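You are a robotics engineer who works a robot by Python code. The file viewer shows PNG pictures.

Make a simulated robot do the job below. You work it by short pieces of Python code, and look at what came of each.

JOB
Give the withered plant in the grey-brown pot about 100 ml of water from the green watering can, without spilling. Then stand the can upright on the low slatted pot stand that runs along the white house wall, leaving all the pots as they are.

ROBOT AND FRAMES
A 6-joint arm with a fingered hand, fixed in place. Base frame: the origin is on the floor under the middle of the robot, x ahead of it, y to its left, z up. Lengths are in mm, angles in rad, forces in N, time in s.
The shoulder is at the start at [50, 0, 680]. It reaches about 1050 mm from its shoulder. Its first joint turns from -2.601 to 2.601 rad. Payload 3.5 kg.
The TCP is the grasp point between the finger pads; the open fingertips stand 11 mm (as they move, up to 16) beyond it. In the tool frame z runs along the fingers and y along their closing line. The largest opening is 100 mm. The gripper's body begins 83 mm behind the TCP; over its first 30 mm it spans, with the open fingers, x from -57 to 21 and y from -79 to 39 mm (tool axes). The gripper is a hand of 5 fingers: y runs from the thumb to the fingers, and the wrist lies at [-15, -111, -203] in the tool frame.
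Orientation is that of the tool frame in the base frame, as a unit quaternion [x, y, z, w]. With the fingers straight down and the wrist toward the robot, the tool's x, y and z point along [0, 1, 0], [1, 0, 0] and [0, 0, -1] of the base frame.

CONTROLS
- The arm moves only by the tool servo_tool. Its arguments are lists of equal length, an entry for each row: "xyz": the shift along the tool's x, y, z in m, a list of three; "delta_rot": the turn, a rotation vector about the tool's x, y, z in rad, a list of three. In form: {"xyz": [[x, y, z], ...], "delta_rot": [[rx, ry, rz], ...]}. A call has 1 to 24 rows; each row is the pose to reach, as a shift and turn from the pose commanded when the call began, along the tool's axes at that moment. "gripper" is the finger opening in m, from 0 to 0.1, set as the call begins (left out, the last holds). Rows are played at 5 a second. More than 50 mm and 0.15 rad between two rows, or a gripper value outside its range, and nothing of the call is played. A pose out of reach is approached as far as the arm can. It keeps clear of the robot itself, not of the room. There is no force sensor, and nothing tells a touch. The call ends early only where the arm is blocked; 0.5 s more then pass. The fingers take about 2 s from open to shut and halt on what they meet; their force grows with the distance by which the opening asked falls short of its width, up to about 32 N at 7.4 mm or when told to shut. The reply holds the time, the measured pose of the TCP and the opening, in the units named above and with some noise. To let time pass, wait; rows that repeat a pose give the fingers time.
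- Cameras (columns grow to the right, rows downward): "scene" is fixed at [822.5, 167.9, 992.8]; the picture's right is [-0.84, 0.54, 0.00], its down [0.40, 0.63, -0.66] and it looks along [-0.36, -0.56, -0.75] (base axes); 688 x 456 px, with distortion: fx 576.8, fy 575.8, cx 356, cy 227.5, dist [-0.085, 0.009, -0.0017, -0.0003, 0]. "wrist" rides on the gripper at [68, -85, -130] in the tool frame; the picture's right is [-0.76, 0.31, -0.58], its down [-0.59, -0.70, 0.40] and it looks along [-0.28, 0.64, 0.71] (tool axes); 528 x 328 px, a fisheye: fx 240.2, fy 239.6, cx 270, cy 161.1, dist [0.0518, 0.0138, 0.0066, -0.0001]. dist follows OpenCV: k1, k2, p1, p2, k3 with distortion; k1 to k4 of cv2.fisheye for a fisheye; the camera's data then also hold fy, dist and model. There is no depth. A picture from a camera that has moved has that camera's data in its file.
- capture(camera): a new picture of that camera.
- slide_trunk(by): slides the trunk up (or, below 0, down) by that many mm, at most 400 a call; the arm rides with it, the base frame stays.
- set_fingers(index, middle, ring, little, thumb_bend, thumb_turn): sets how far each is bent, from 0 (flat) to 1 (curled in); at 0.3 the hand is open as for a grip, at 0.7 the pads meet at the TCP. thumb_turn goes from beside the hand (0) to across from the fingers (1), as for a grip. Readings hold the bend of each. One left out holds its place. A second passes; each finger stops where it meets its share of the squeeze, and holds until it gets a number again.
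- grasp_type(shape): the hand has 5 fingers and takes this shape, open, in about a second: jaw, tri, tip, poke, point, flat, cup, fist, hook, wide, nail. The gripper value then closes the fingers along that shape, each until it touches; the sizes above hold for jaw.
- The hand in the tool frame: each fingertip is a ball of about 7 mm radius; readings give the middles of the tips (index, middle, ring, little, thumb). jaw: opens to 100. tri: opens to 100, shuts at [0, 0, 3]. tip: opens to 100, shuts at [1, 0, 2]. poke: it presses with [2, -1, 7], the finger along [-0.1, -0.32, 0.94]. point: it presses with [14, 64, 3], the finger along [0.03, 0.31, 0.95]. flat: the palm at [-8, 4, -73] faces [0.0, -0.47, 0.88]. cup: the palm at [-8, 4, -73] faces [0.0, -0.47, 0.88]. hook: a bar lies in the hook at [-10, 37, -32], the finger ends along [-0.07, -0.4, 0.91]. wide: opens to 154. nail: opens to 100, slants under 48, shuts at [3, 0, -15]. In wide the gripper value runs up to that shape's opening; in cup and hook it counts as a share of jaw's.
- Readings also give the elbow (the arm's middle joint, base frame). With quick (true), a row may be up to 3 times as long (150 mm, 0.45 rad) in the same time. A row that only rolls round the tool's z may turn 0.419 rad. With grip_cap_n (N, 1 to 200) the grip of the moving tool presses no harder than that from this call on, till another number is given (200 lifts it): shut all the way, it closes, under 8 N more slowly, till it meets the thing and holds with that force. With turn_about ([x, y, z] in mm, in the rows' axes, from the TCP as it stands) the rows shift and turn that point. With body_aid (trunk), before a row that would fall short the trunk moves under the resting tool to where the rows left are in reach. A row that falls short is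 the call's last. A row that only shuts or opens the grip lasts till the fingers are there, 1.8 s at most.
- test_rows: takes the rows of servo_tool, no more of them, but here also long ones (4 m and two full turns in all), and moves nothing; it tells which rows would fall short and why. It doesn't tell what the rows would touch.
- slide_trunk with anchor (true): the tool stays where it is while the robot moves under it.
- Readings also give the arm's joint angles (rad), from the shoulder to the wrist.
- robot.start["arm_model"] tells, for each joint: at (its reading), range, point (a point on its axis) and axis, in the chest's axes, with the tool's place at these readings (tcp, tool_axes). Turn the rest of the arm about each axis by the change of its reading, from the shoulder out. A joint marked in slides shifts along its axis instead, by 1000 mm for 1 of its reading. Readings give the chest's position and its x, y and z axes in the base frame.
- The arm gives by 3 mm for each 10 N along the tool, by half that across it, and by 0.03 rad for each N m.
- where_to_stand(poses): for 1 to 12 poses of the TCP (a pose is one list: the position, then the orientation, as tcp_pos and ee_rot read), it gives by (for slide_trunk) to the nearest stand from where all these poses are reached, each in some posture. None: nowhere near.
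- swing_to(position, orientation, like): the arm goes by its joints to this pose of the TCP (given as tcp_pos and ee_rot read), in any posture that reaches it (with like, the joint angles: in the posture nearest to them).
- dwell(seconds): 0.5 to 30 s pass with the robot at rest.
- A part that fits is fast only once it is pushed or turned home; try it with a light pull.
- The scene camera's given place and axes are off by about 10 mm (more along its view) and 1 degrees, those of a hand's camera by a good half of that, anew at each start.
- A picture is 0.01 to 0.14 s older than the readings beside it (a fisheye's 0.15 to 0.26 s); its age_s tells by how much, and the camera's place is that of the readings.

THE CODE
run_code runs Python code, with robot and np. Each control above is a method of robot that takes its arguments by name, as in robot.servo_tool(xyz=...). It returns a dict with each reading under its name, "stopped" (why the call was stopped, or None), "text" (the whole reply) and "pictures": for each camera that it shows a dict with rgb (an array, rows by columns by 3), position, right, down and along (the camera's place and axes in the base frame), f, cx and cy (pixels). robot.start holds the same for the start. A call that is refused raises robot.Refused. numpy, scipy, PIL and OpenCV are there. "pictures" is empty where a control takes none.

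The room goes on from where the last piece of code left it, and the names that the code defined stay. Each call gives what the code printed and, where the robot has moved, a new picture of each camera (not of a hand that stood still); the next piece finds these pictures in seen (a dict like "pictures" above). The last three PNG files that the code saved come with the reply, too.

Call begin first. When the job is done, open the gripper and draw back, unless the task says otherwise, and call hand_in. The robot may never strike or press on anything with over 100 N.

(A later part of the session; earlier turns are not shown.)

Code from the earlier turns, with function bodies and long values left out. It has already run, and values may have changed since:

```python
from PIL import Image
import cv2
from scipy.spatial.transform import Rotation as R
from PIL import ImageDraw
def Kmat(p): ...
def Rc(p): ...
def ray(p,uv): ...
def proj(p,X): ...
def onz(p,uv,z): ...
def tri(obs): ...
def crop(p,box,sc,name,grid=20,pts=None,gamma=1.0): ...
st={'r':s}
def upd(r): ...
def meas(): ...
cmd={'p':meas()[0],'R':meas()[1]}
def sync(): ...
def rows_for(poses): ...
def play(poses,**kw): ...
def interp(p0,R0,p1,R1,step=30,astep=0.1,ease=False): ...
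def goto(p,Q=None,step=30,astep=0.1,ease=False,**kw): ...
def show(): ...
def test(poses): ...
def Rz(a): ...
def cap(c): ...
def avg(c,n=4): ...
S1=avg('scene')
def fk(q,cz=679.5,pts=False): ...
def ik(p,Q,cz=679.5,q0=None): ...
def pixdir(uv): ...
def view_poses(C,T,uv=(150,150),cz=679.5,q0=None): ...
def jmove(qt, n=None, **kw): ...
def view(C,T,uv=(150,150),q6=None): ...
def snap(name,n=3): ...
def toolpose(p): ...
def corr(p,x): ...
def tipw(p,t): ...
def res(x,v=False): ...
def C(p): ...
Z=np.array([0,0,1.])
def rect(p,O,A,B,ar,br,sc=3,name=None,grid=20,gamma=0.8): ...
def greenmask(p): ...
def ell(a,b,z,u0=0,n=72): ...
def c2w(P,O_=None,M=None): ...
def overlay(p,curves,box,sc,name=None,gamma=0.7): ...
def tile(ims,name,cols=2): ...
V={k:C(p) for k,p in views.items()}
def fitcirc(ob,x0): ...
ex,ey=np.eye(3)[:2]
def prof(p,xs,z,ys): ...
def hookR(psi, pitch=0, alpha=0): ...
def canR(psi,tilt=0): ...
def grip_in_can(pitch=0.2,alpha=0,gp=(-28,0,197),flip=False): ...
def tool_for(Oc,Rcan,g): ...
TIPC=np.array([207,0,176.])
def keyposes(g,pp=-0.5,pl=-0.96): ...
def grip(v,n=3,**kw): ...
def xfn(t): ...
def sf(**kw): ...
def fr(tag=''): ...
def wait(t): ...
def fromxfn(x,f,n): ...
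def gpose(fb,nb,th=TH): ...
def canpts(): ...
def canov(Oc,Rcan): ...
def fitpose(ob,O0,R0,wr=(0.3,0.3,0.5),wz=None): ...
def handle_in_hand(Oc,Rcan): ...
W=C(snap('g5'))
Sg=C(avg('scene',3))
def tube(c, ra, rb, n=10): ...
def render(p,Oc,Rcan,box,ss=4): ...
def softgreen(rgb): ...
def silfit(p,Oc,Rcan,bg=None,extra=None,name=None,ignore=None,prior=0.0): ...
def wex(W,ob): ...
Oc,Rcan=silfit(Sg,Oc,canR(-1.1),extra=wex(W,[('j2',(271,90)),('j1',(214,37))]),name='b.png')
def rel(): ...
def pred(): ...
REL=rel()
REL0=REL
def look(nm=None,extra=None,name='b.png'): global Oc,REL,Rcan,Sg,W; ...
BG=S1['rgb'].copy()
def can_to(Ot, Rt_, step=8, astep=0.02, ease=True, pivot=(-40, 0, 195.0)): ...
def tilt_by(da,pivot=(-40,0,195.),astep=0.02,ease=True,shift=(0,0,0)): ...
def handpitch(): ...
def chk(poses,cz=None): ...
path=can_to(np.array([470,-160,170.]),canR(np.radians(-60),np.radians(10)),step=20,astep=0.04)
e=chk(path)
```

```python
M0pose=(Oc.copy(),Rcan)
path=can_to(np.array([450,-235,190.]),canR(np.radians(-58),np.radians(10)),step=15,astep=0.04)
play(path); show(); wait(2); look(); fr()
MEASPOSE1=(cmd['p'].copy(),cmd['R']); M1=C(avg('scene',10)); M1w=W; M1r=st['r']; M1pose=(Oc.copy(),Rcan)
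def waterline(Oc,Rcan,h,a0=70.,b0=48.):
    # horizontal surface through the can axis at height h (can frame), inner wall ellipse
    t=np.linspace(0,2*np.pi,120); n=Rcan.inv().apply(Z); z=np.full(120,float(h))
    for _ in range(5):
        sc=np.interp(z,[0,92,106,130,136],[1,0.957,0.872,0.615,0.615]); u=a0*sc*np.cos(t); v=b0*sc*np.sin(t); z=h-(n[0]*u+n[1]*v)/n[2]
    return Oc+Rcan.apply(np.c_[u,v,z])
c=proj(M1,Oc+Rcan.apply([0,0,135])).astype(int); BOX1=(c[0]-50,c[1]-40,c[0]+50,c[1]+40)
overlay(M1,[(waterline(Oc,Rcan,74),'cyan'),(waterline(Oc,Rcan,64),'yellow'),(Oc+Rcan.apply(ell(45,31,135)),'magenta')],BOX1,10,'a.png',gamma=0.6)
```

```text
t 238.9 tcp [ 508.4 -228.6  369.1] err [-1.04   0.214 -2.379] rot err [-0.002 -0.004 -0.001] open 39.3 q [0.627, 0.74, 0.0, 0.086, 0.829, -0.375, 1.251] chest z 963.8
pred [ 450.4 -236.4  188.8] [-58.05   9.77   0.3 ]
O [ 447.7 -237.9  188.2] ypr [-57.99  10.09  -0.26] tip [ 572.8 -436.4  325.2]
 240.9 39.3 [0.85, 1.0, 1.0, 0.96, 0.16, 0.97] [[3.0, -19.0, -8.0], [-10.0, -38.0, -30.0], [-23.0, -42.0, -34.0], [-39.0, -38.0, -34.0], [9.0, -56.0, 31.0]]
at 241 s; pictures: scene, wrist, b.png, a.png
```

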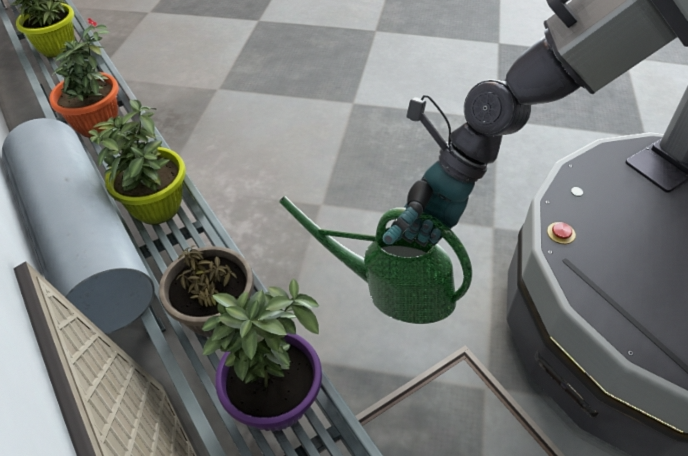

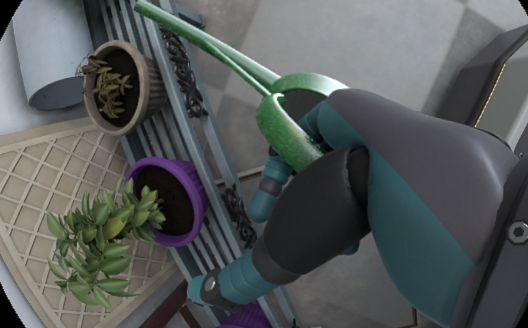

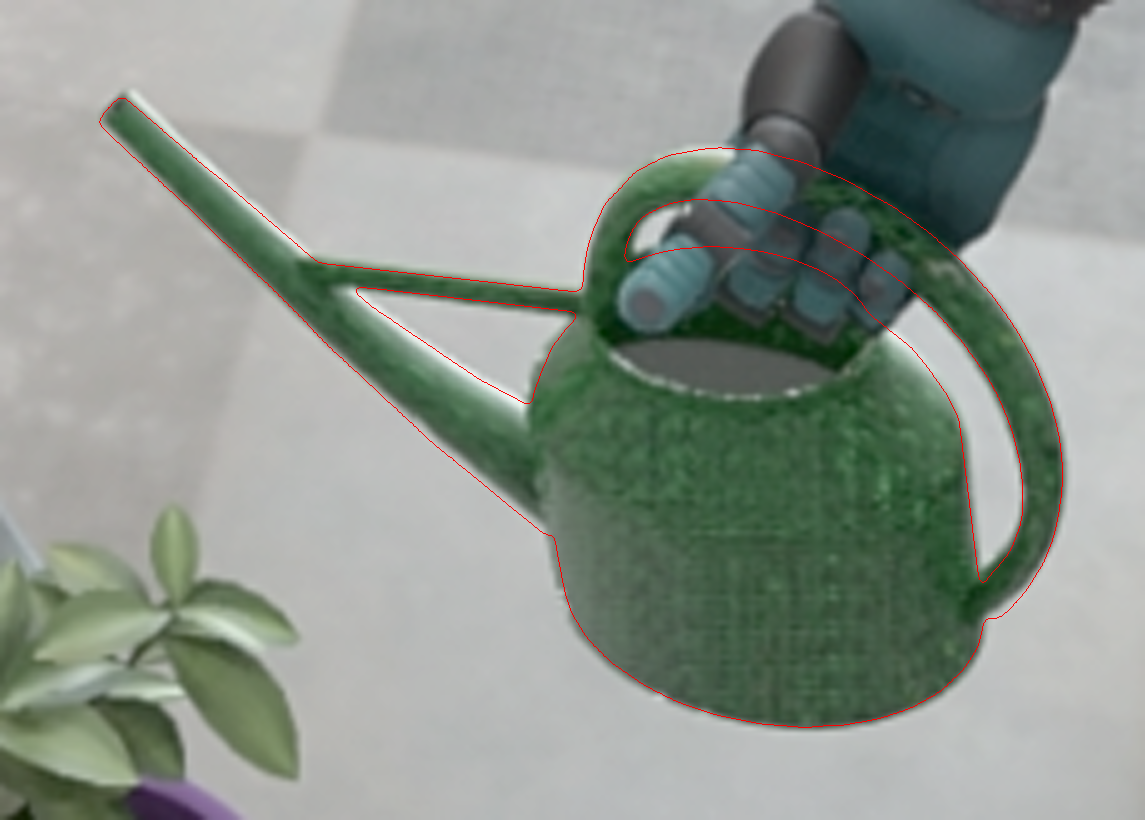

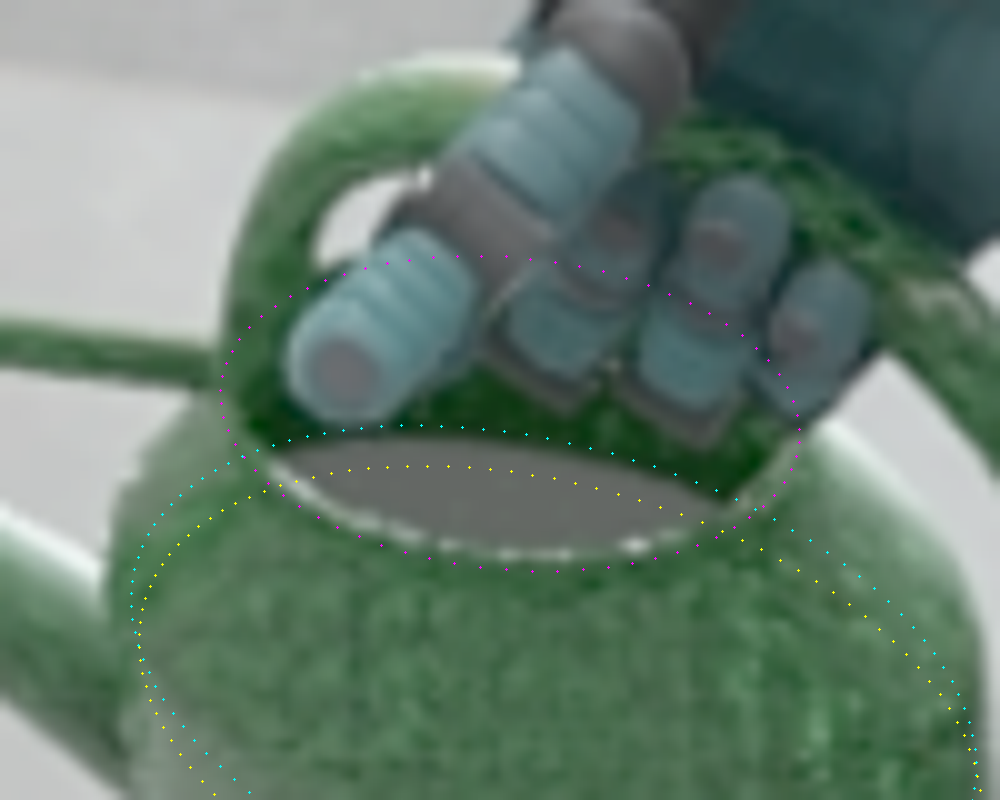

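```python
tile([rect(V[k],np.array([0,0,265.]),ex,ey,(630,830),(-515,-315),3.2) for k in ('pot1','pot2','S')]+[rect(M1w,np.array([0,0,265.]),ex,ey,(630,830),(-515,-315),3.2)],'a.png',2)
# volume model
gu,gv,gz=np.meshgrid(np.arange(-72,72,1.)+.5,np.arange(-50,50,1.)+.5,np.arange(3,135,1.)+.5,indexing='ij')
sc_=np.interp(gz,[0,92,106,130,136],[1,0.957,0.872,0.615,0.615]); ins=(gu/(70*sc_))**2+(gv/(48*sc_))**2<1
BU,BZ=gu[ins],gz[ins]
spc=np.array([(66,35),(106,63),(136,92),(156,116),(181,146),(206.5,175.5)]); spr=np.array([18.5,13.5,10,8.3,7,6.2])-1.5
sl=np.r_[0,np.cumsum(np.linalg.norm(np.diff(spc,axis=0),axis=1))]; ss_=np.arange(0,sl[-1],1.)
SU,SZ,SA=np.interp(ss_,sl,spc[:,0]),np.interp(ss_,sl,spc[:,1]),np.pi*np.interp(ss_,sl,spr)**2
def vol(th,pt):
    h=lambda u,z:z*np.cos(th)-u*np.sin(th); H=h(*pt)
    return (np.clip(H-h(BU,BZ)+.5,0,1).sum()+SA[h(SU,SZ)<H].sum())/1000
for h in (71,61): print(h,vol(np.radians(10),(0,h)))
for d in np.arange(24,30,0.5): print(d,round(vol(np.radians(d),(210.4,172.4))),end='; ')
```

```text
71 740.9213377423397
61 637.7115161016693
24.0 824; 24.5 803; 25.0 782; 25.5 760; 26.0 738; 26.5 715; 27.0 692; 27.5 669; 28.0 646; 28.5 622; 29.0 598; 29.5 574;
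at 241 s; pictures: a.png
```

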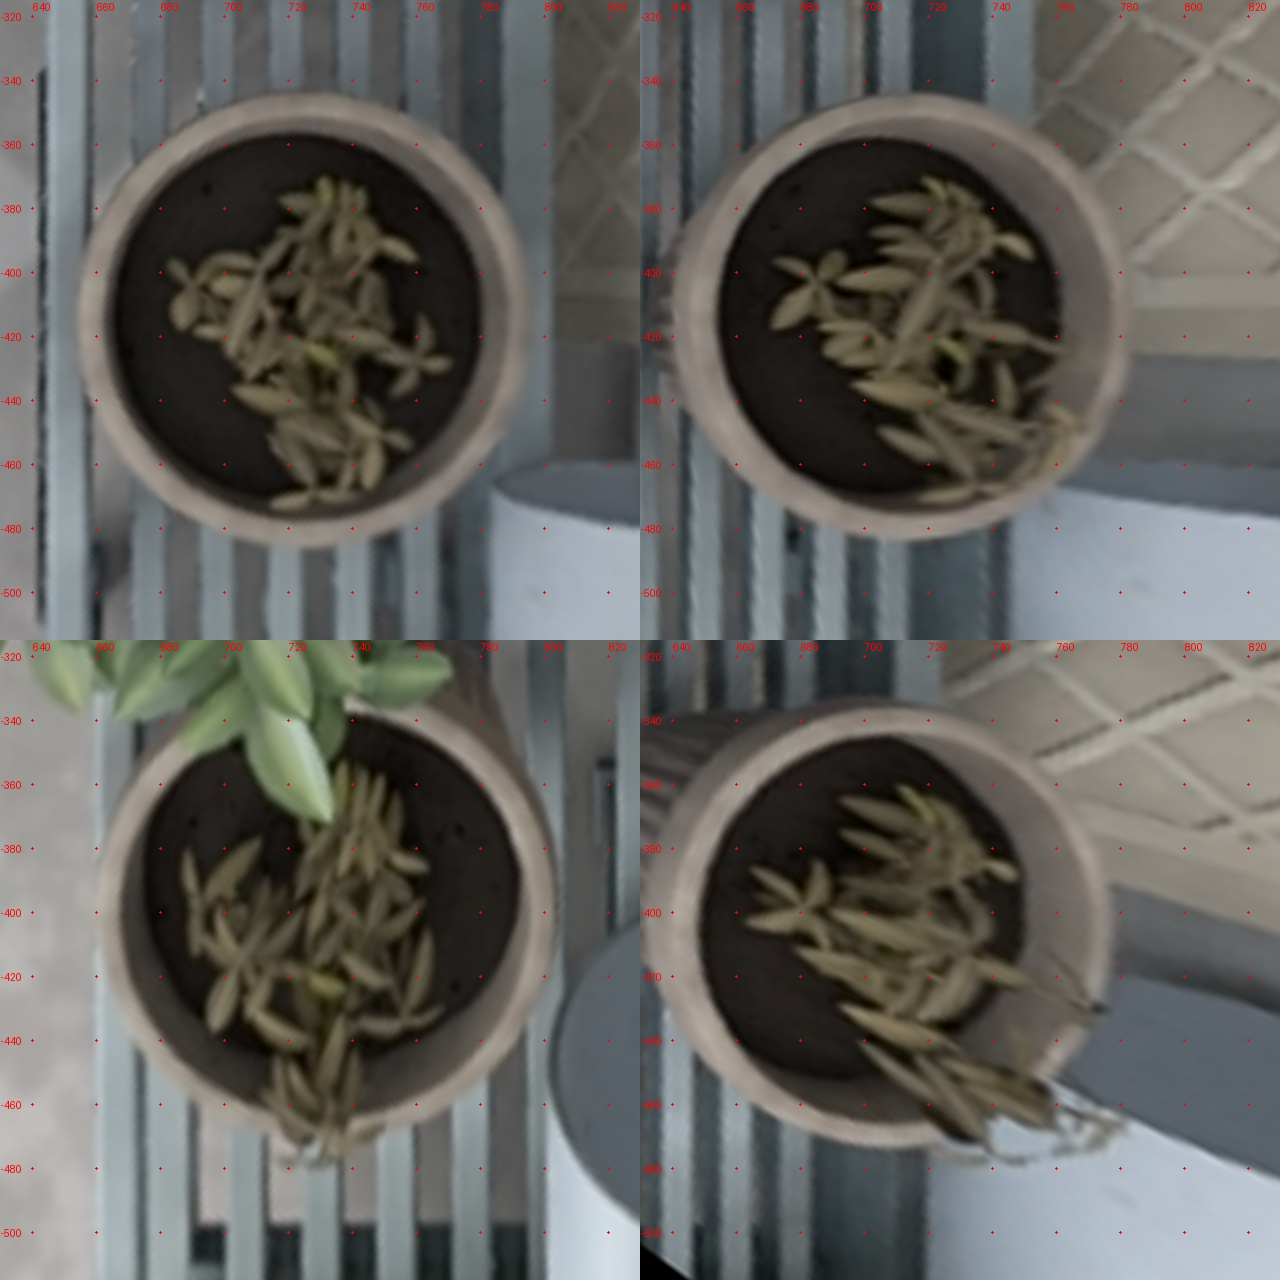

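```python
def tip_pose(T,psi,tilt):
    Rn=canR(np.radians(psi),np.radians(tilt)); return np.array(T,float)-Rn.apply(TIPC),Rn
path=can_to(*tip_pose([640,-420,350],-38,12),step=12,astep=0.03); print(chk(path)); play(path)
path=can_to(*tip_pose([712,-409,325],-25,19),step=8,astep=0.02,pivot=TIPC); print(chk(path)); play(path); show(); wait(1.5); look(); fr()
crop(Sg,(130,160,330,340),5,'a.png',gamma=0.7)
```

```text
([0.62, 0.75, 0.0, 0.08, 0.81, -0.38, 1.27], np.float64(0.0))
    ([0.64, 0.76, 0.0, 0.09, 0.81, -0.42, 1.24], np.float64(0.0))
    ([0.66, 0.78, 0.0, 0.09, 0.8, -0.48, 1.18], np.float64(0.0))
    ([0.69, 0.81, 0.0, 0.09, 0.78, -0.57, 1.11], np.float64(0.0))
    ([0.72, 0.83, 0.0, 0.1, 0.75, -0.65, 1.05], np.float64(0.0))
    ([0.74, 0.85, 0.0, 0.1, 0.74, -0.7, 1.01], np.float64(0.0))
    ([0.74, 0.86, 0.0, 0.1, 0.73, -0.72, 1.0], np.float64(0.0))
    ([0.74, 0.86, 0.0, 0.1, 0.73, -0.72, 1.0], np.float64(0.0))
0.0
    ([0.74, 0.86, 0.0, 0.1, 0.73, -0.72, 1.0], np.float64(0.0))
    ([0.74, 0.87, 0.0, 0.11, 0.71, -0.75, 1.0], np.float64(0.0))
    ([0.74, 0.89, 0.0, 0.12, 0.68, -0.79, 1.01], np.float64(0.0))
    ([0.74, 0.91, 0.0, 0.13, 0.65, -0.85, 1.01], np.float64(0.0))
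    ([0.74, 0.93, 0.0, 0.15, 0.61, -0.91, 1.01], np.float64(0.0))
    ([0.74, 0.95, 0.0, 0.17, 0.59, -0.96, 1.01], np.float64(0.0))
    ([0.74, 0.96, 0.0, 0.18, 0.58, -0.99, 1.01], np.float64(0.0))
    ([0.74, 0.97, 0.0, 0.18, 0.57, -1.0, 1.01], np.float64(0.0))
0.0
t 249.4 tcp [ 552.3 -272.5  400. ] err [-2.785  2.684 -2.407] rot err [ 0.    -0.004  0.003] open 39.8 q [0.738, 0.962, 0.0, 0.178, 0.578, -0.995, 1.0] chest z 964.1
pred [ 482.9 -303.9  225.1] [-25.04  19.1   -0.  ]
O [ 485.5 -300.6  226.5] ypr [-24.66  18.45  -0.33] tip [ 715.  -404.9  327.9]
 250.9 39.8 [0.85, 1.0, 1.0, 0.96, 0.13, 0.97] [[3.0, -18.0, -9.0], [-10.0, -38.0, -30.0], [-22.0, -43.0, -34.0], [-39.0, -38.0, -34.0], [9.0, -56.0, 31.0]]
at 251 s; pictures: scene, wrist, b.png, a.png
```

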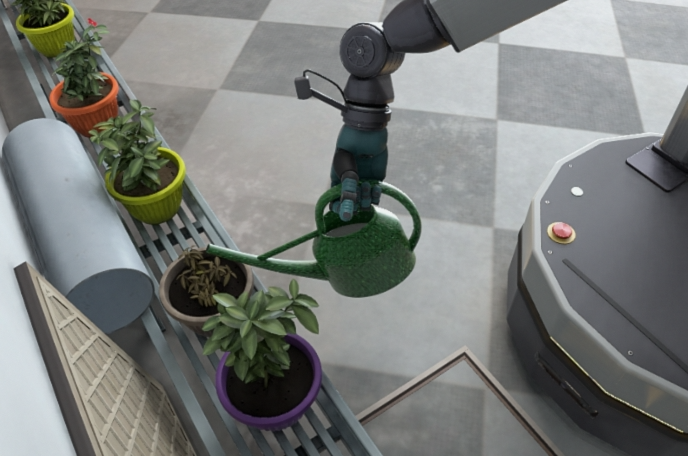

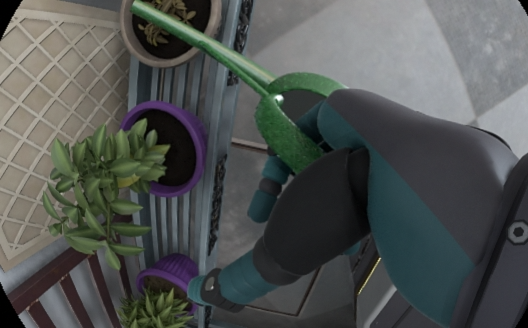

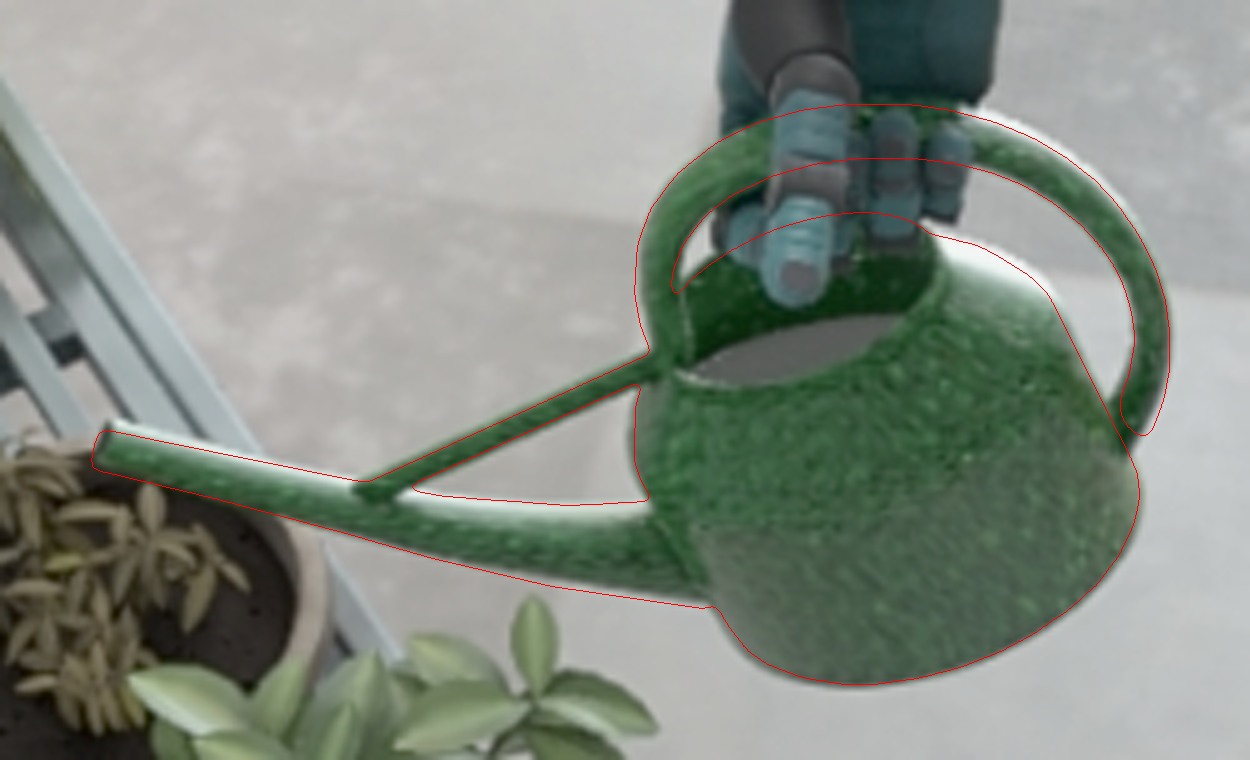

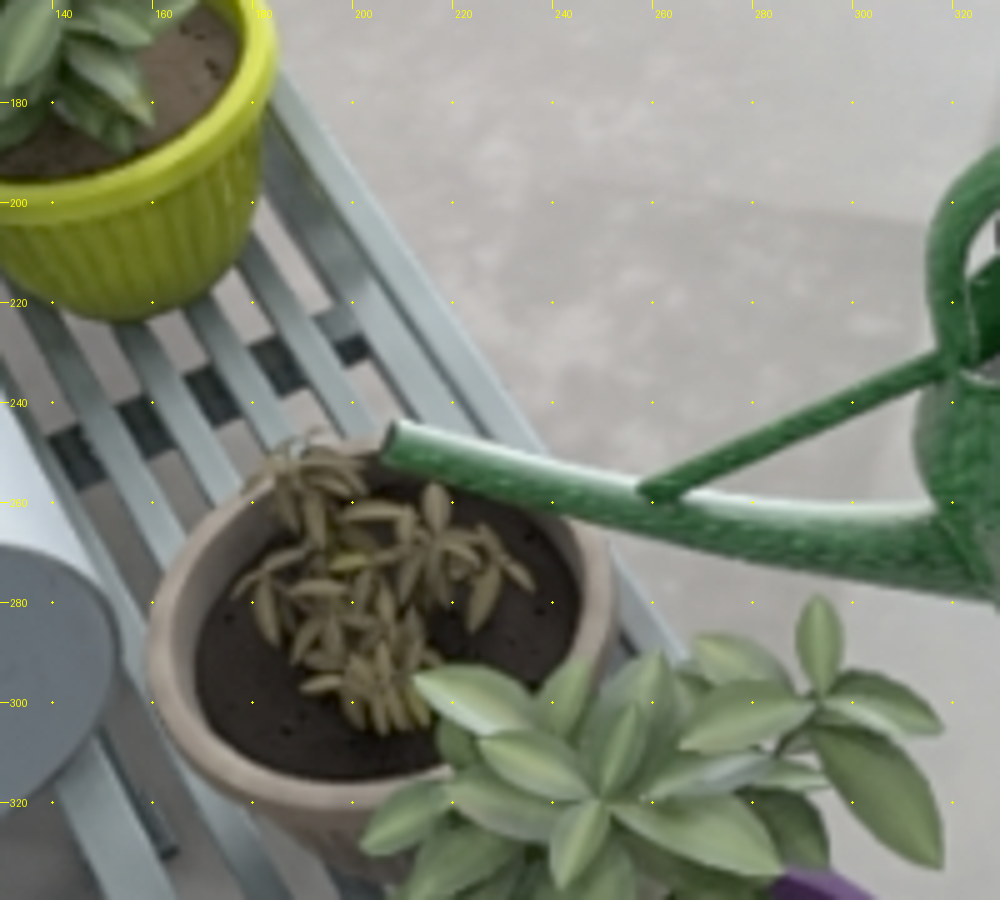

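```python
crop(W,(100,0,240,80),7,'c.png',gamma=0.7,grid=10)
print(tri([(W,(134.5,5.5)),(Sg,(207.5,248))]))
path=can_to(*tip_pose([713,-410,313],-25,23),step=4,astep=0.012,pivot=TIPC); play(path); show(); wait(2); look(); fr()
crop(Sg,(160,160,430,320),4.5,'a.png',gamma=0.7)
```

```text
(array([ 711.731, -404.727,  328.415]), [[-0.3, -0.4], [0.3, 0.2]])
t 253.6 tcp [ 558.4 -280.6  401. ] err [-1.427  1.615 -2.374] rot err [-0.005 -0.005  0.001] open 39.3 q [0.733, 0.984, 0.0, 0.194, 0.524, -1.066, 1.082] chest z 964.1
pred [ 478.9 -299.1  231.3] [-25.13  22.66  -0.11]
O [ 478.  -302.   231.6] ypr [-25.36  22.69  -1.03] tip [ 713.2 -410.   314.1]
 255.7 39.5 [0.85, 1.0, 1.0, 0.96, 0.2, 0.98] [[4.0, -19.0, -9.0], [-10.0, -38.0, -30.0], [-24.0, -43.0, -35.0], [-39.0, -38.0, -34.0], [9.0, -56.0, 31.0]]
at 256 s; pictures: scene, wrist, c.png, b.png, a.png
```

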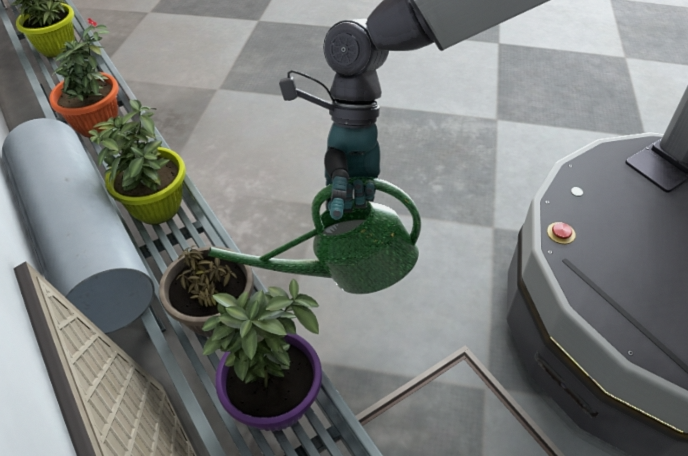

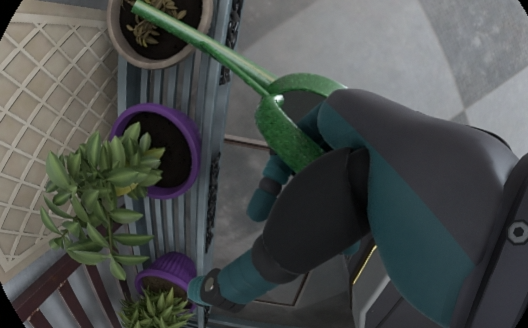

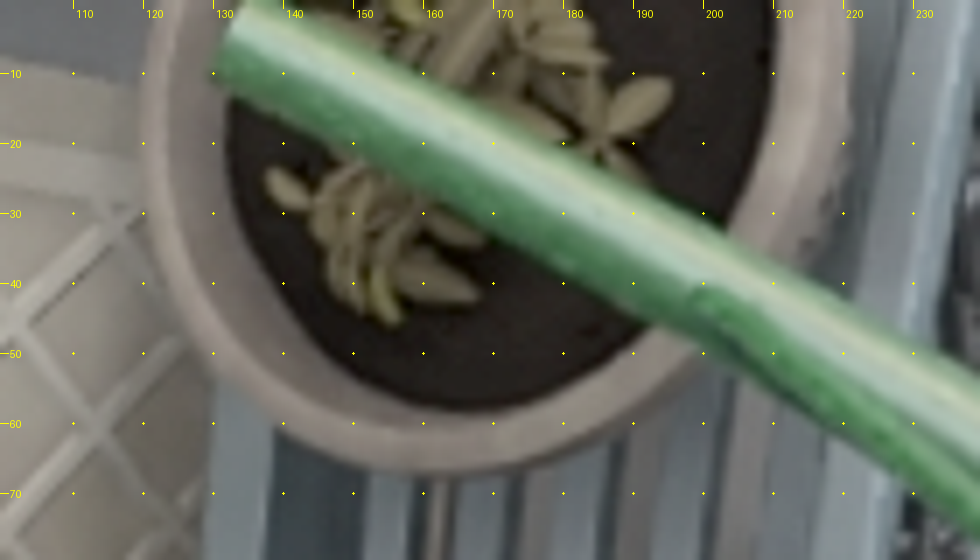

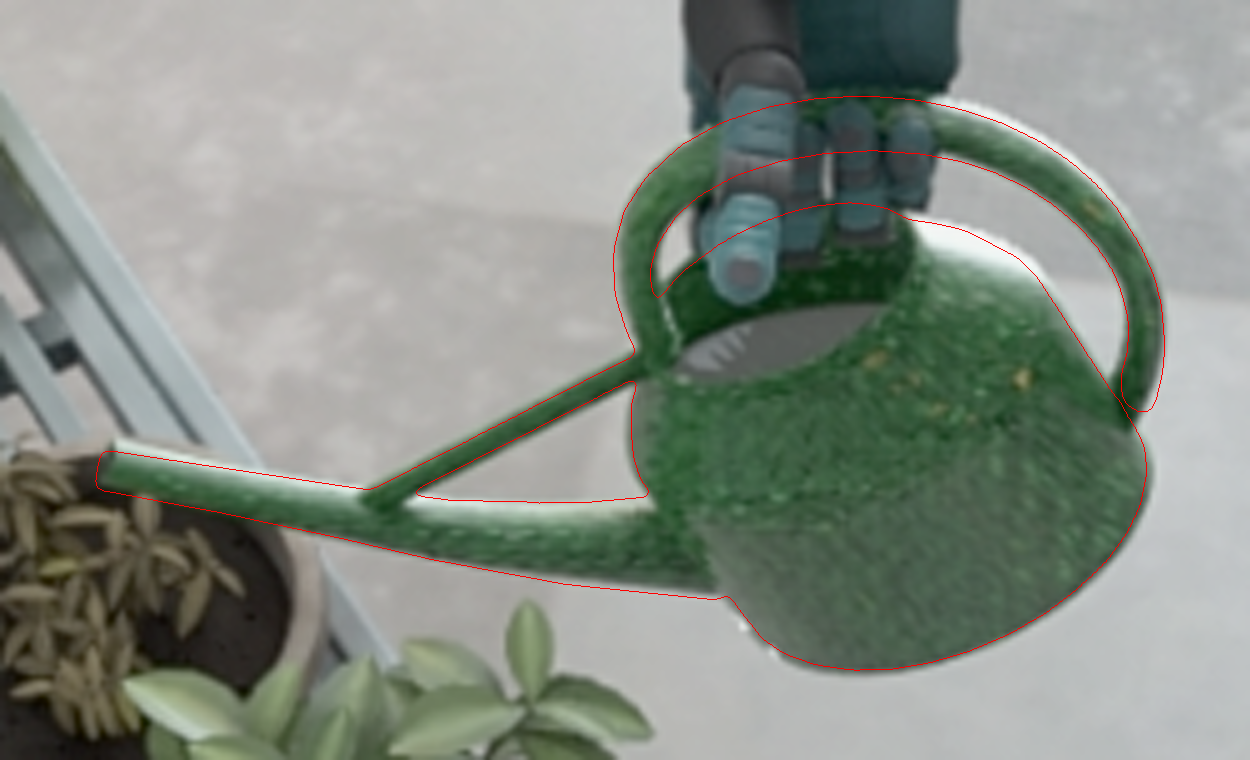

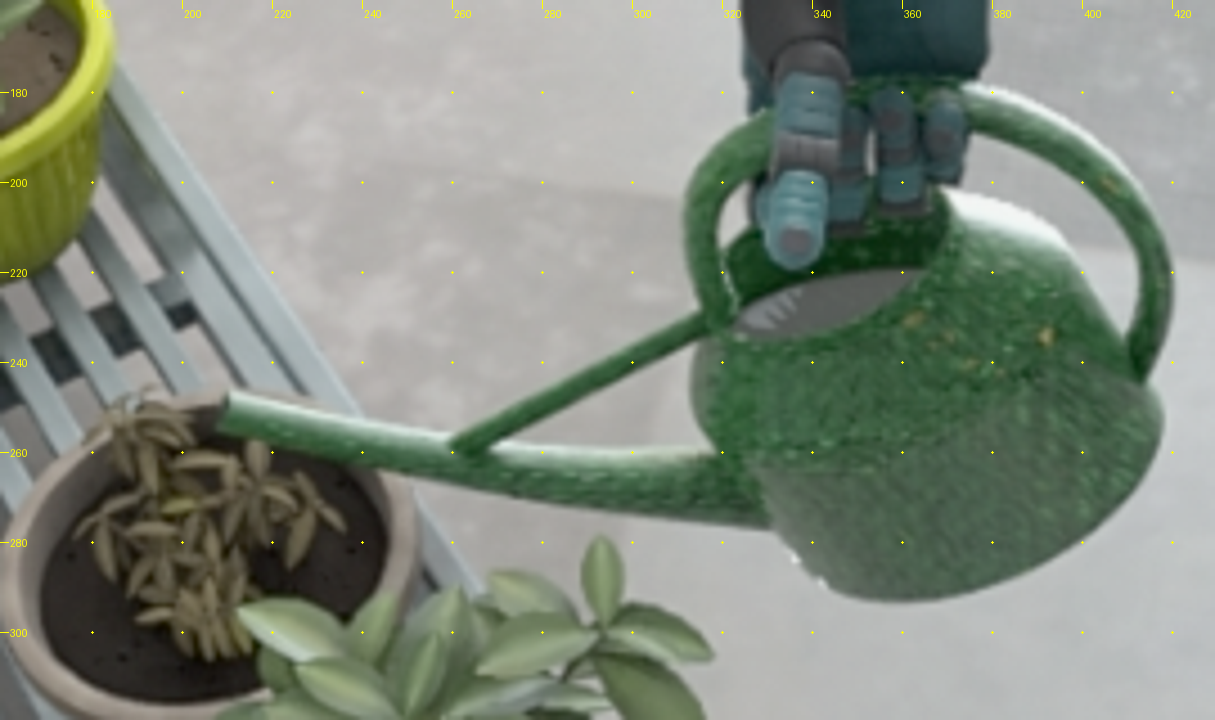

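```python
PP=(cmd['p'].copy(),cmd['R']); PT_=Oc+Rcan.apply(TIPC); PAX=Rz(np.radians(-25.3)).apply([0,1,0]); PRE=C(avg('scene',8)); PREw=C(avg('wrist',4)); RELP=REL; PREpose=(Oc.copy(),Rcan)
def ppose(d):
    Q=R.from_rotvec(PAX*np.radians(d)); return PT_+Q.apply(PP[0]-PT_),Q*PP[1]
cur={'d':0.0}
def tiltto(d,n=3):
    ts=(1-np.cos(np.pi*np.arange(1,n+1)/n))/2
    play([ppose(cur['d']+(d-cur['d'])*t) for t in ts]); cur['d']=d
def hp():
    mp,mR=meas(); return (mR*RELP[1]).as_euler('ZYX',degrees=True)[1]
log=[]
def sig(p):
    a=p['rgb'][257:292,192:222].astype(float); b=PRE['rgb'][257:292,192:222].astype(float); a*=b.mean()/a.mean()
    return int((np.abs(a-b).mean(2)>14).sum())
def rec():
    r=upd(robot.capture(camera='scene')); p=r['pictures']['scene']; w=cap('wrist')
    e=dict(t=r['time_s'],d=cur['d'],hp=hp(),S=p,W=w,sig=sig(p)); log.append(e); print(e['t'],'d',round(e['d'],2),'pitch',round(e['hp'],2),'sig',e['sig']); return e
def montage(es,name,box=(180,235,250,305),sc=4,cols=5,key='S'):
    ims=[]
    for e in es:
        im=Image.fromarray((255*(e[key]['rgb']/255.)**0.7).astype(np.uint8)).crop(box).resize((int((box[2]-box[0])*sc),int((box[3]-box[1])*sc)),Image.BICUBIC)
        ImageDraw.Draw(im).text((3,3),f"t{e['t']} p{e['hp']:.2f}",fill='red'); ims.append(im)
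    tile(ims,name,cols)
rec()
for d in np.arange(0.7,4.6,0.35):
    tiltto(d); wait(1.0); e=rec()
    if e['sig']>=6: break
wait(0.5); rec()
tiltto(max(0,cur['d']-2.5),5); wait(1); rec()
montage(log,'a.png'); montage(log,'b.png',box=(100,0,190,60),sc=3,key='W')
```

```text
Traceback (most recent call last):
  File "code44", line 24, in <module>
    rec()
    ~~~^^
  File "code44", line 17, in rec
    e=dict(t=r['time_s'],d=cur['d'],hp=hp(),S=p,W=w,sig=sig(p)); log.append(e); print(e['t'],'d',round(e['d'],2),'pitch',round(e['hp'],2),'sig',e['sig']); return e
             ~^^^^^^^^^^
KeyError: 'time_s'
at 256 s; pictures: none, as the robot has not moved
```

```python
wait(0.5)
def rec():
    p=cap('scene'); w=cap('wrist')
    e=dict(t=st['r']['time_s'],d=cur['d'],hp=hp(),S=p,W=w,sig=sig(p)); log.append(e); print(e['t'],'d',round(e['d'],2),'pitch',round(e['hp'],2),'sig',e['sig']); return e
rec()
try:
    for d in np.arange(0.7,4.6,0.35):
        tiltto(d); wait(1.0); e=rec()
        if e['sig']>=6: break
    wait(0.5); rec()
finally:
    tiltto(max(0,cur['d']-2.5),5); wait(1)
rec()
montage(log,'a.png'); montage(log,'b.png',box=(100,0,190,60),sc=3,key='W')
```

```text
256.2 d 0.0 pitch 22.63 sig 2
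258.3 d 0.7 pitch 23.77 sig 0
260.4 d 1.05 pitch 23.77 sig 5
262.5 d 1.4 pitch 24.26 sig 6
263.1 d 1.4 pitch 24.32 sig 5
265.6 d 0 pitch 23.18 sig 3
at 266 s; pictures: scene, wrist, a.png, b.png
```

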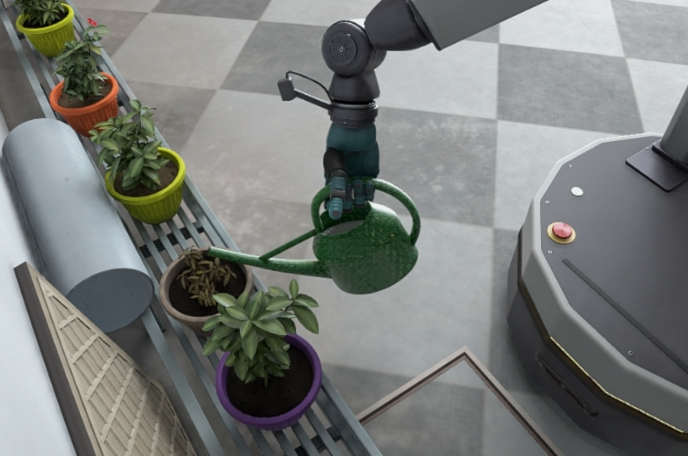

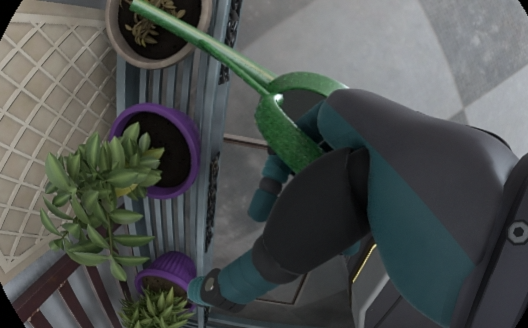

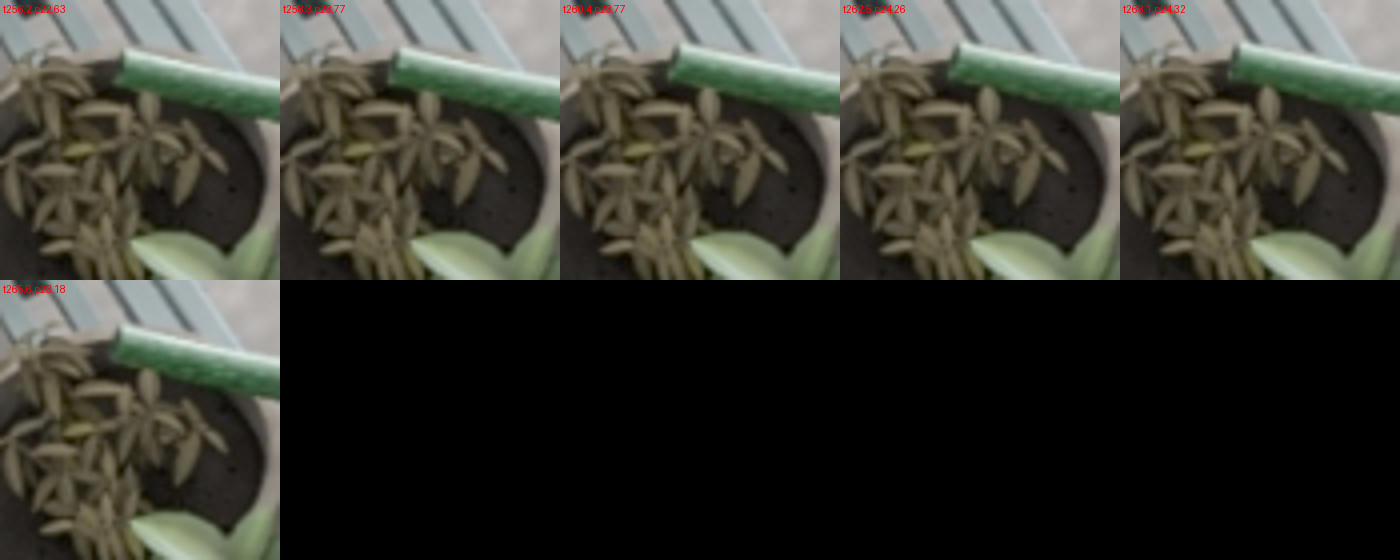

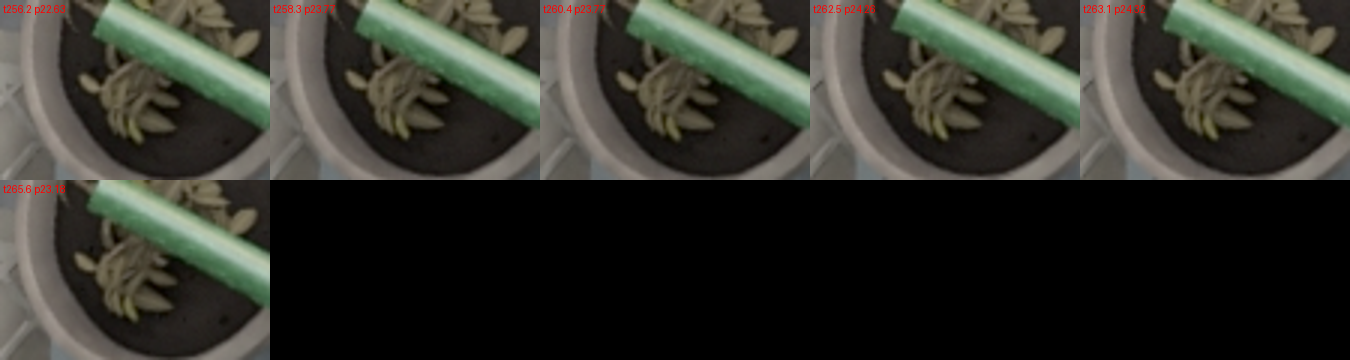

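```python
import io,contextlib
def fitframe(e,quiet=True):
    mp,M=toolpose(e['W']); mR=R.from_matrix(M); Op,Rp=mp+mR.apply(RELP[0]),mR*RELP[1]; hpnt=np.array([-55,0,180.])
    def exx(On,Rn): return (On+Rn.apply(hpnt)-(Op+Rp.apply(hpnt)))*1.0
    with contextlib.redirect_stdout(io.StringIO()): On,Rn=silfit(C(e['S']),Op,Rp,bg=BG,extra=exx)
    e['pose']=(On,Rn); e['ypr']=Rn.as_euler('ZYX',degrees=True); return e
def spoutshift(w,ref):
    # shift of the can's front (rim + strut) and tip in the wrist picture
    out=[]
    for (x0,y0,x1,y1) in ((255,62,335,105),):
        a=softgreen(ref['rgb'])[y0:y1,x0:x1].clip(0,.25); b=softgreen(w['rgb'])[y0-10:y1+10,x0-10:x1+10].clip(0,.25)
        a=cv2.resize(a,None,fx=5,fy=5,interpolation=cv2.INTER_CUBIC); b=cv2.resize(b,None,fx=5,fy=5,interpolation=cv2.INTER_CUBIC)
        m=cv2.matchTemplate(b,a,cv2.TM_CCOEFF_NORMED); l=cv2.minMaxLoc(m)[3]; out+=[l[0]/5-10,l[1]/5-10]
    return np.round(out,1)
for e in log:
    fitframe(e); print(e['t'],round(e['d'],2),round(e['hp'],2),e['ypr'].round(2),(e['pose'][0]+e['pose'][1].apply(TIPC)).round(1),spoutshift(e['W'],PREw))
fr()
```

```text
256.2 0.0 22.63 [-25.36  22.72  -1.01] [ 713.7 -408.5  315.2] [0.2 0. ]
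258.3 0.7 23.77 [-25.27  23.15  -0.78] [ 715.1 -410.   315. ] [-0.6 -0.8]
260.4 1.05 23.77 [-25.4   23.07  -0.95] [ 714.  -411.2  316.2] [-0.6 -0.8]
262.5 1.4 24.26 [-25.52  23.42  -0.79] [ 714.3 -410.3  317.9] [-1.  -0.8]
263.1 1.4 24.32 [-25.61  23.59  -0.59] [ 713.5 -411.9  316.1] [-0.8 -1. ]
265.6 0 23.18 [-25.43  22.51  -0.34] [ 714.2 -410.4  316. ] [-0.2 -1. ]
 265.6 40.0 [0.85, 1.0, 1.0, 0.96, 0.17, 0.98] [[4.0, -18.0, -9.0], [-10.0, -38.0, -30.0], [-23.0, -43.0, -33.0], [-39.0, -38.0, -34.0], [9.0, -56.0, 31.0]]
at 266 s; pictures: none, as the robot has not moved
```

```python
def sig(p):
    a=p['rgb'][261:295,190:218].astype(float); b=PRE['rgb'][261:295,190:218].astype(float); a*=np.median(b)/np.median(a)
    return int((np.abs(a-b).mean(2)>14).sum())
def rec():
    p=cap('scene'); w=cap('wrist')
    e=dict(t=st['r']['time_s'],d=cur['d'],hp=hp(),S=p,W=w,sig=sig(p)); log.append(e); return e
def pr(e):
    if 'pose' not in e: fitframe(e)
    print(e['t'],'d',round(e['d'],2),'hand',round(e['hp'],2),'can',e['ypr'].round(2),(e['pose'][0]+e['pose'][1].apply(TIPC)).round(0),spoutshift(e['W'],PREw),'sig',e['sig'])
n0=len(log)
try:
    for d in np.arange(1.6,5.0,0.4):
        tiltto(d,4); wait(0.8); e=rec()
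        if e['sig']>=6: break
    wait(0.5); rec()
finally:
    tiltto(max(0,cur['d']-2.5),5); wait(1)
rec()
for e in log[n0:]: pr(e)
montage(log[n0:],'a.png'); montage(log[n0:],'b.png',box=(100,0,190,60),sc=3,key='W')
```

```text
267.7 d 1.6 hand 24.44 can [-26.09  24.09  -1.04] [ 713. -412.  315.] [-0.4 -0.4] sig 0
269.8 d 2.0 hand 24.85 can [-25.95  24.65  -0.43] [ 713. -412.  315.] [ 0.  -0.2] sig 0
271.9 d 2.4 hand 25.3 can [-26.19  25.38  -0.95] [ 712. -412.  314.] [ 0.6 -0.4] sig 0
274.1 d 2.8 hand 25.82 can [-27.18  25.47  -0.02] [ 710. -417.  315.] [ 1.4 -1.4] sig 0
276.1 d 3.2 hand 25.78 can [-28.64  25.64   0.31] [ 708. -424.  316.] [ 2.2 -2.2] sig 0
278.1 d 3.6 hand 26.23 can [-30.05  24.75  -0.25] [ 706. -430.  321.] [ 4.  -4.6] sig 5
280.0 d 4.0 hand 26.83 can [-30.25  25.22   0.15] [ 705. -431.  320.] [ 3. -5.] sig 1
281.9 d 4.4 hand 27.4 can [-30.17  24.59  -0.05] [ 708. -432.  326.] [ 0.8 -7. ] sig 2
283.9 d 4.8 hand 27.35 can [-30.38  24.84  -0.28] [ 708. -432.  327.] [ 1.6 -7.4] sig 4
284.4 d 4.8 hand 27.35 can [-30.23  24.46  -0.03] [ 709. -432.  328.] [ 1.4 -7. ] sig 4
286.7 d 2.3 hand 25.38 can [-30.29  23.14  -0.3 ] [ 707. -430.  325.] [ 2.4 -6.8] sig 2
at 287 s; pictures: scene, wrist, a.png, b.png
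```

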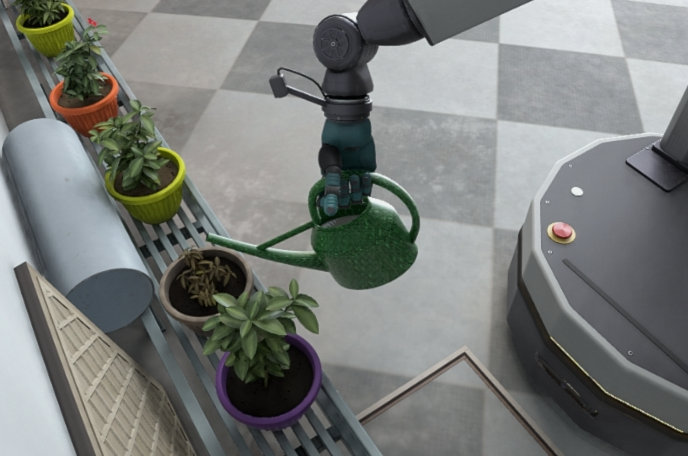

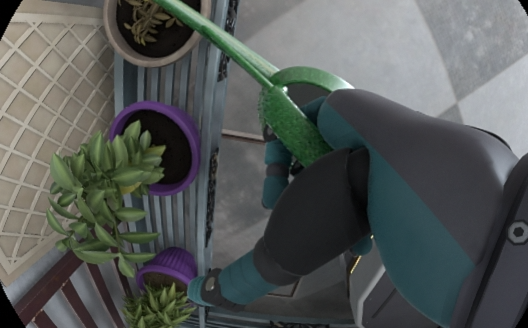

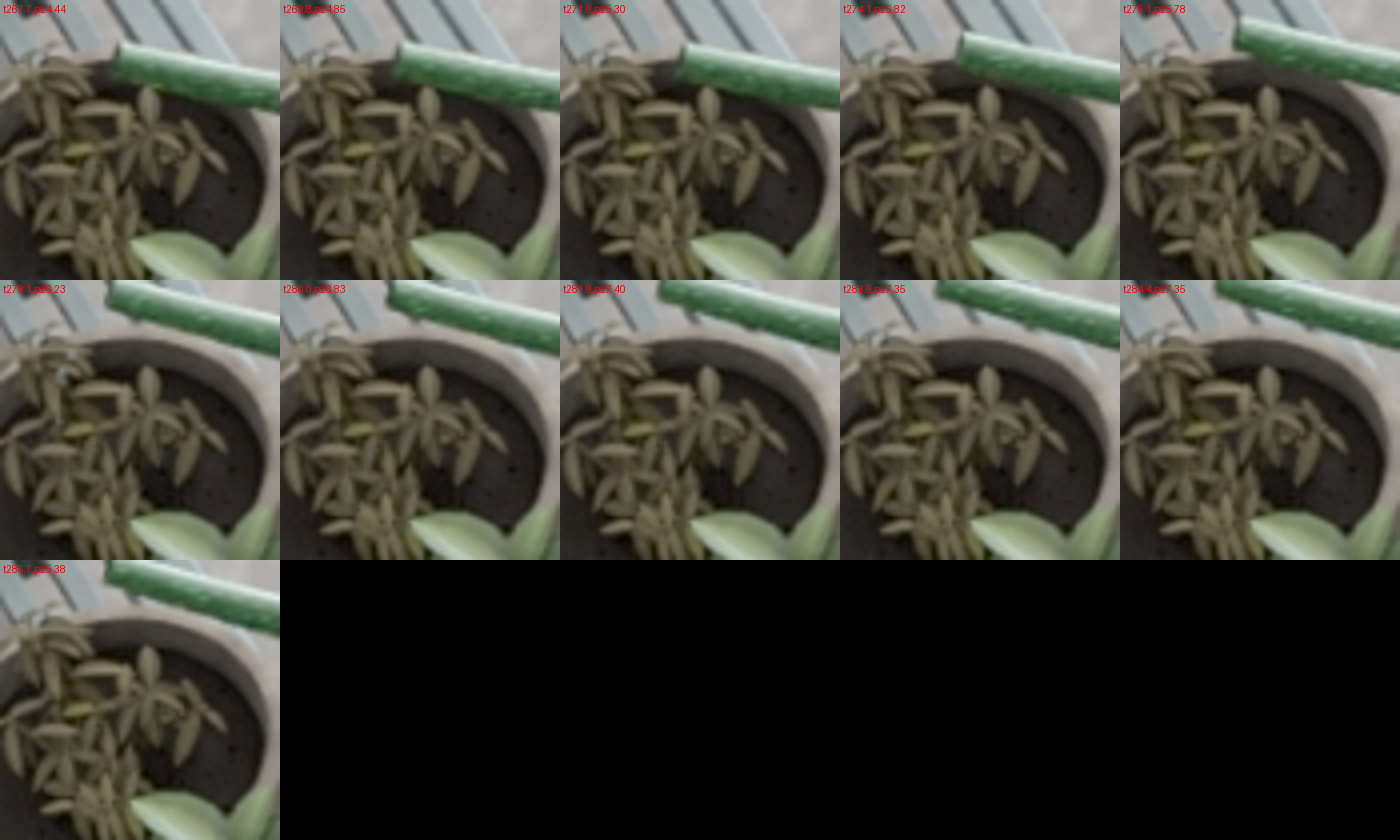

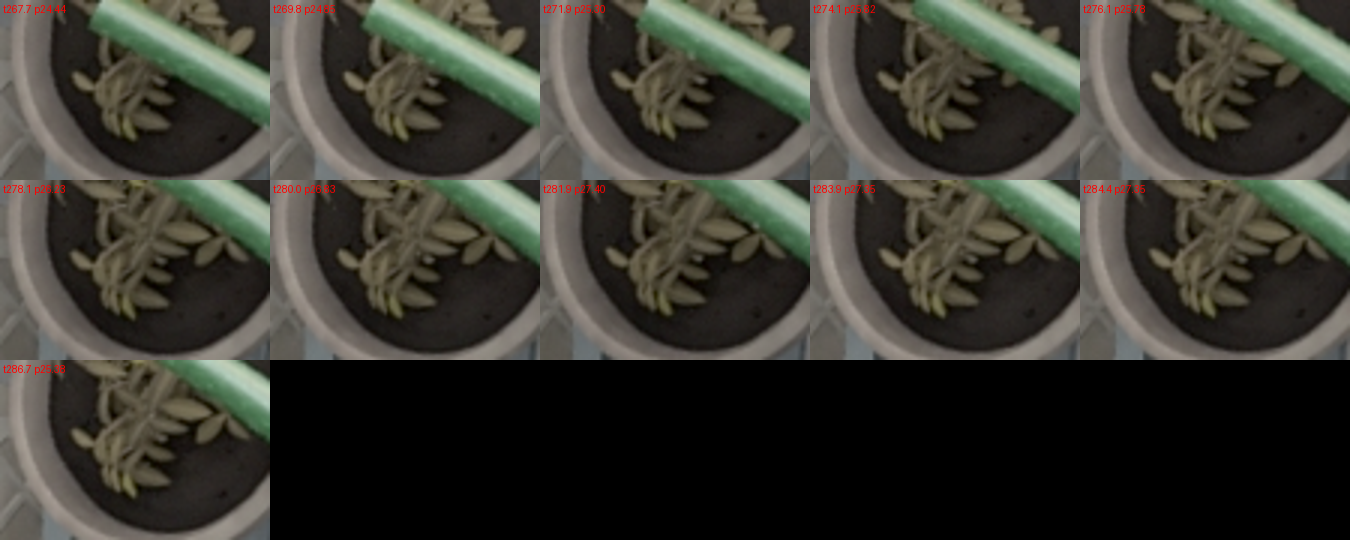

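```python
fr()
def diffmont(es,name,box=(170,225,240,305),sc=4,cols=5,gain=5):
    ims=[]
    for e in es:
        a=e['S']['rgb'].astype(float); b=S1['rgb'].astype(float); a*=np.median(b[260:310,165:200])/np.median(a[260:310,165:200])
        d=np.clip(128+gain*(a-b),0,255).astype(np.uint8)
        im=Image.fromarray(d).crop(box).resize((int((box[2]-box[0])*sc),int((box[3]-box[1])*sc)),Image.BICUBIC)
        ImageDraw.Draw(im).text((3,3),f"t{e['t']} p{e['ypr'][1] if 'ypr' in e else e['hp']:.2f}",fill='red'); ims.append(im)
    tile(ims,name,cols)
diffmont(log[n0:n0+10],'a.png')
look(); print(handle_in_hand(Oc,Rcan)[3:10].tolist())
crop(W,(100,0,400,270),3.5,'c.png',gamma=0.7)
```

```text
286.7 49.8 [0.88, 1.0, 1.0, 1.0, 0.15, 0.97] [[2.0, -18.0, -22.0], [-10.0, -38.0, -30.0], [-24.0, -44.0, -35.0], [-40.0, -43.0, -40.0], [9.0, -56.0, 31.0]]
pred [ 476.4 -299.2  242.5] [-25.18  25.38  -0.51]
O [ 480.5 -301.6  240.9] ypr [-30.14  23.42   0.35] tip [ 704.7 -433.1  320.1]
[[26.0, -6.0, -59.0], [15.0, -16.0, -59.0], [4.0, -22.0, -59.0], [-13.0, -27.0, -59.0], [-36.0, -27.0, -59.0], [-59.0, -19.0, -60.0], [-83.0, -2.0, -60.0]]
at 287 s; pictures: a.png, b.png, c.png
```

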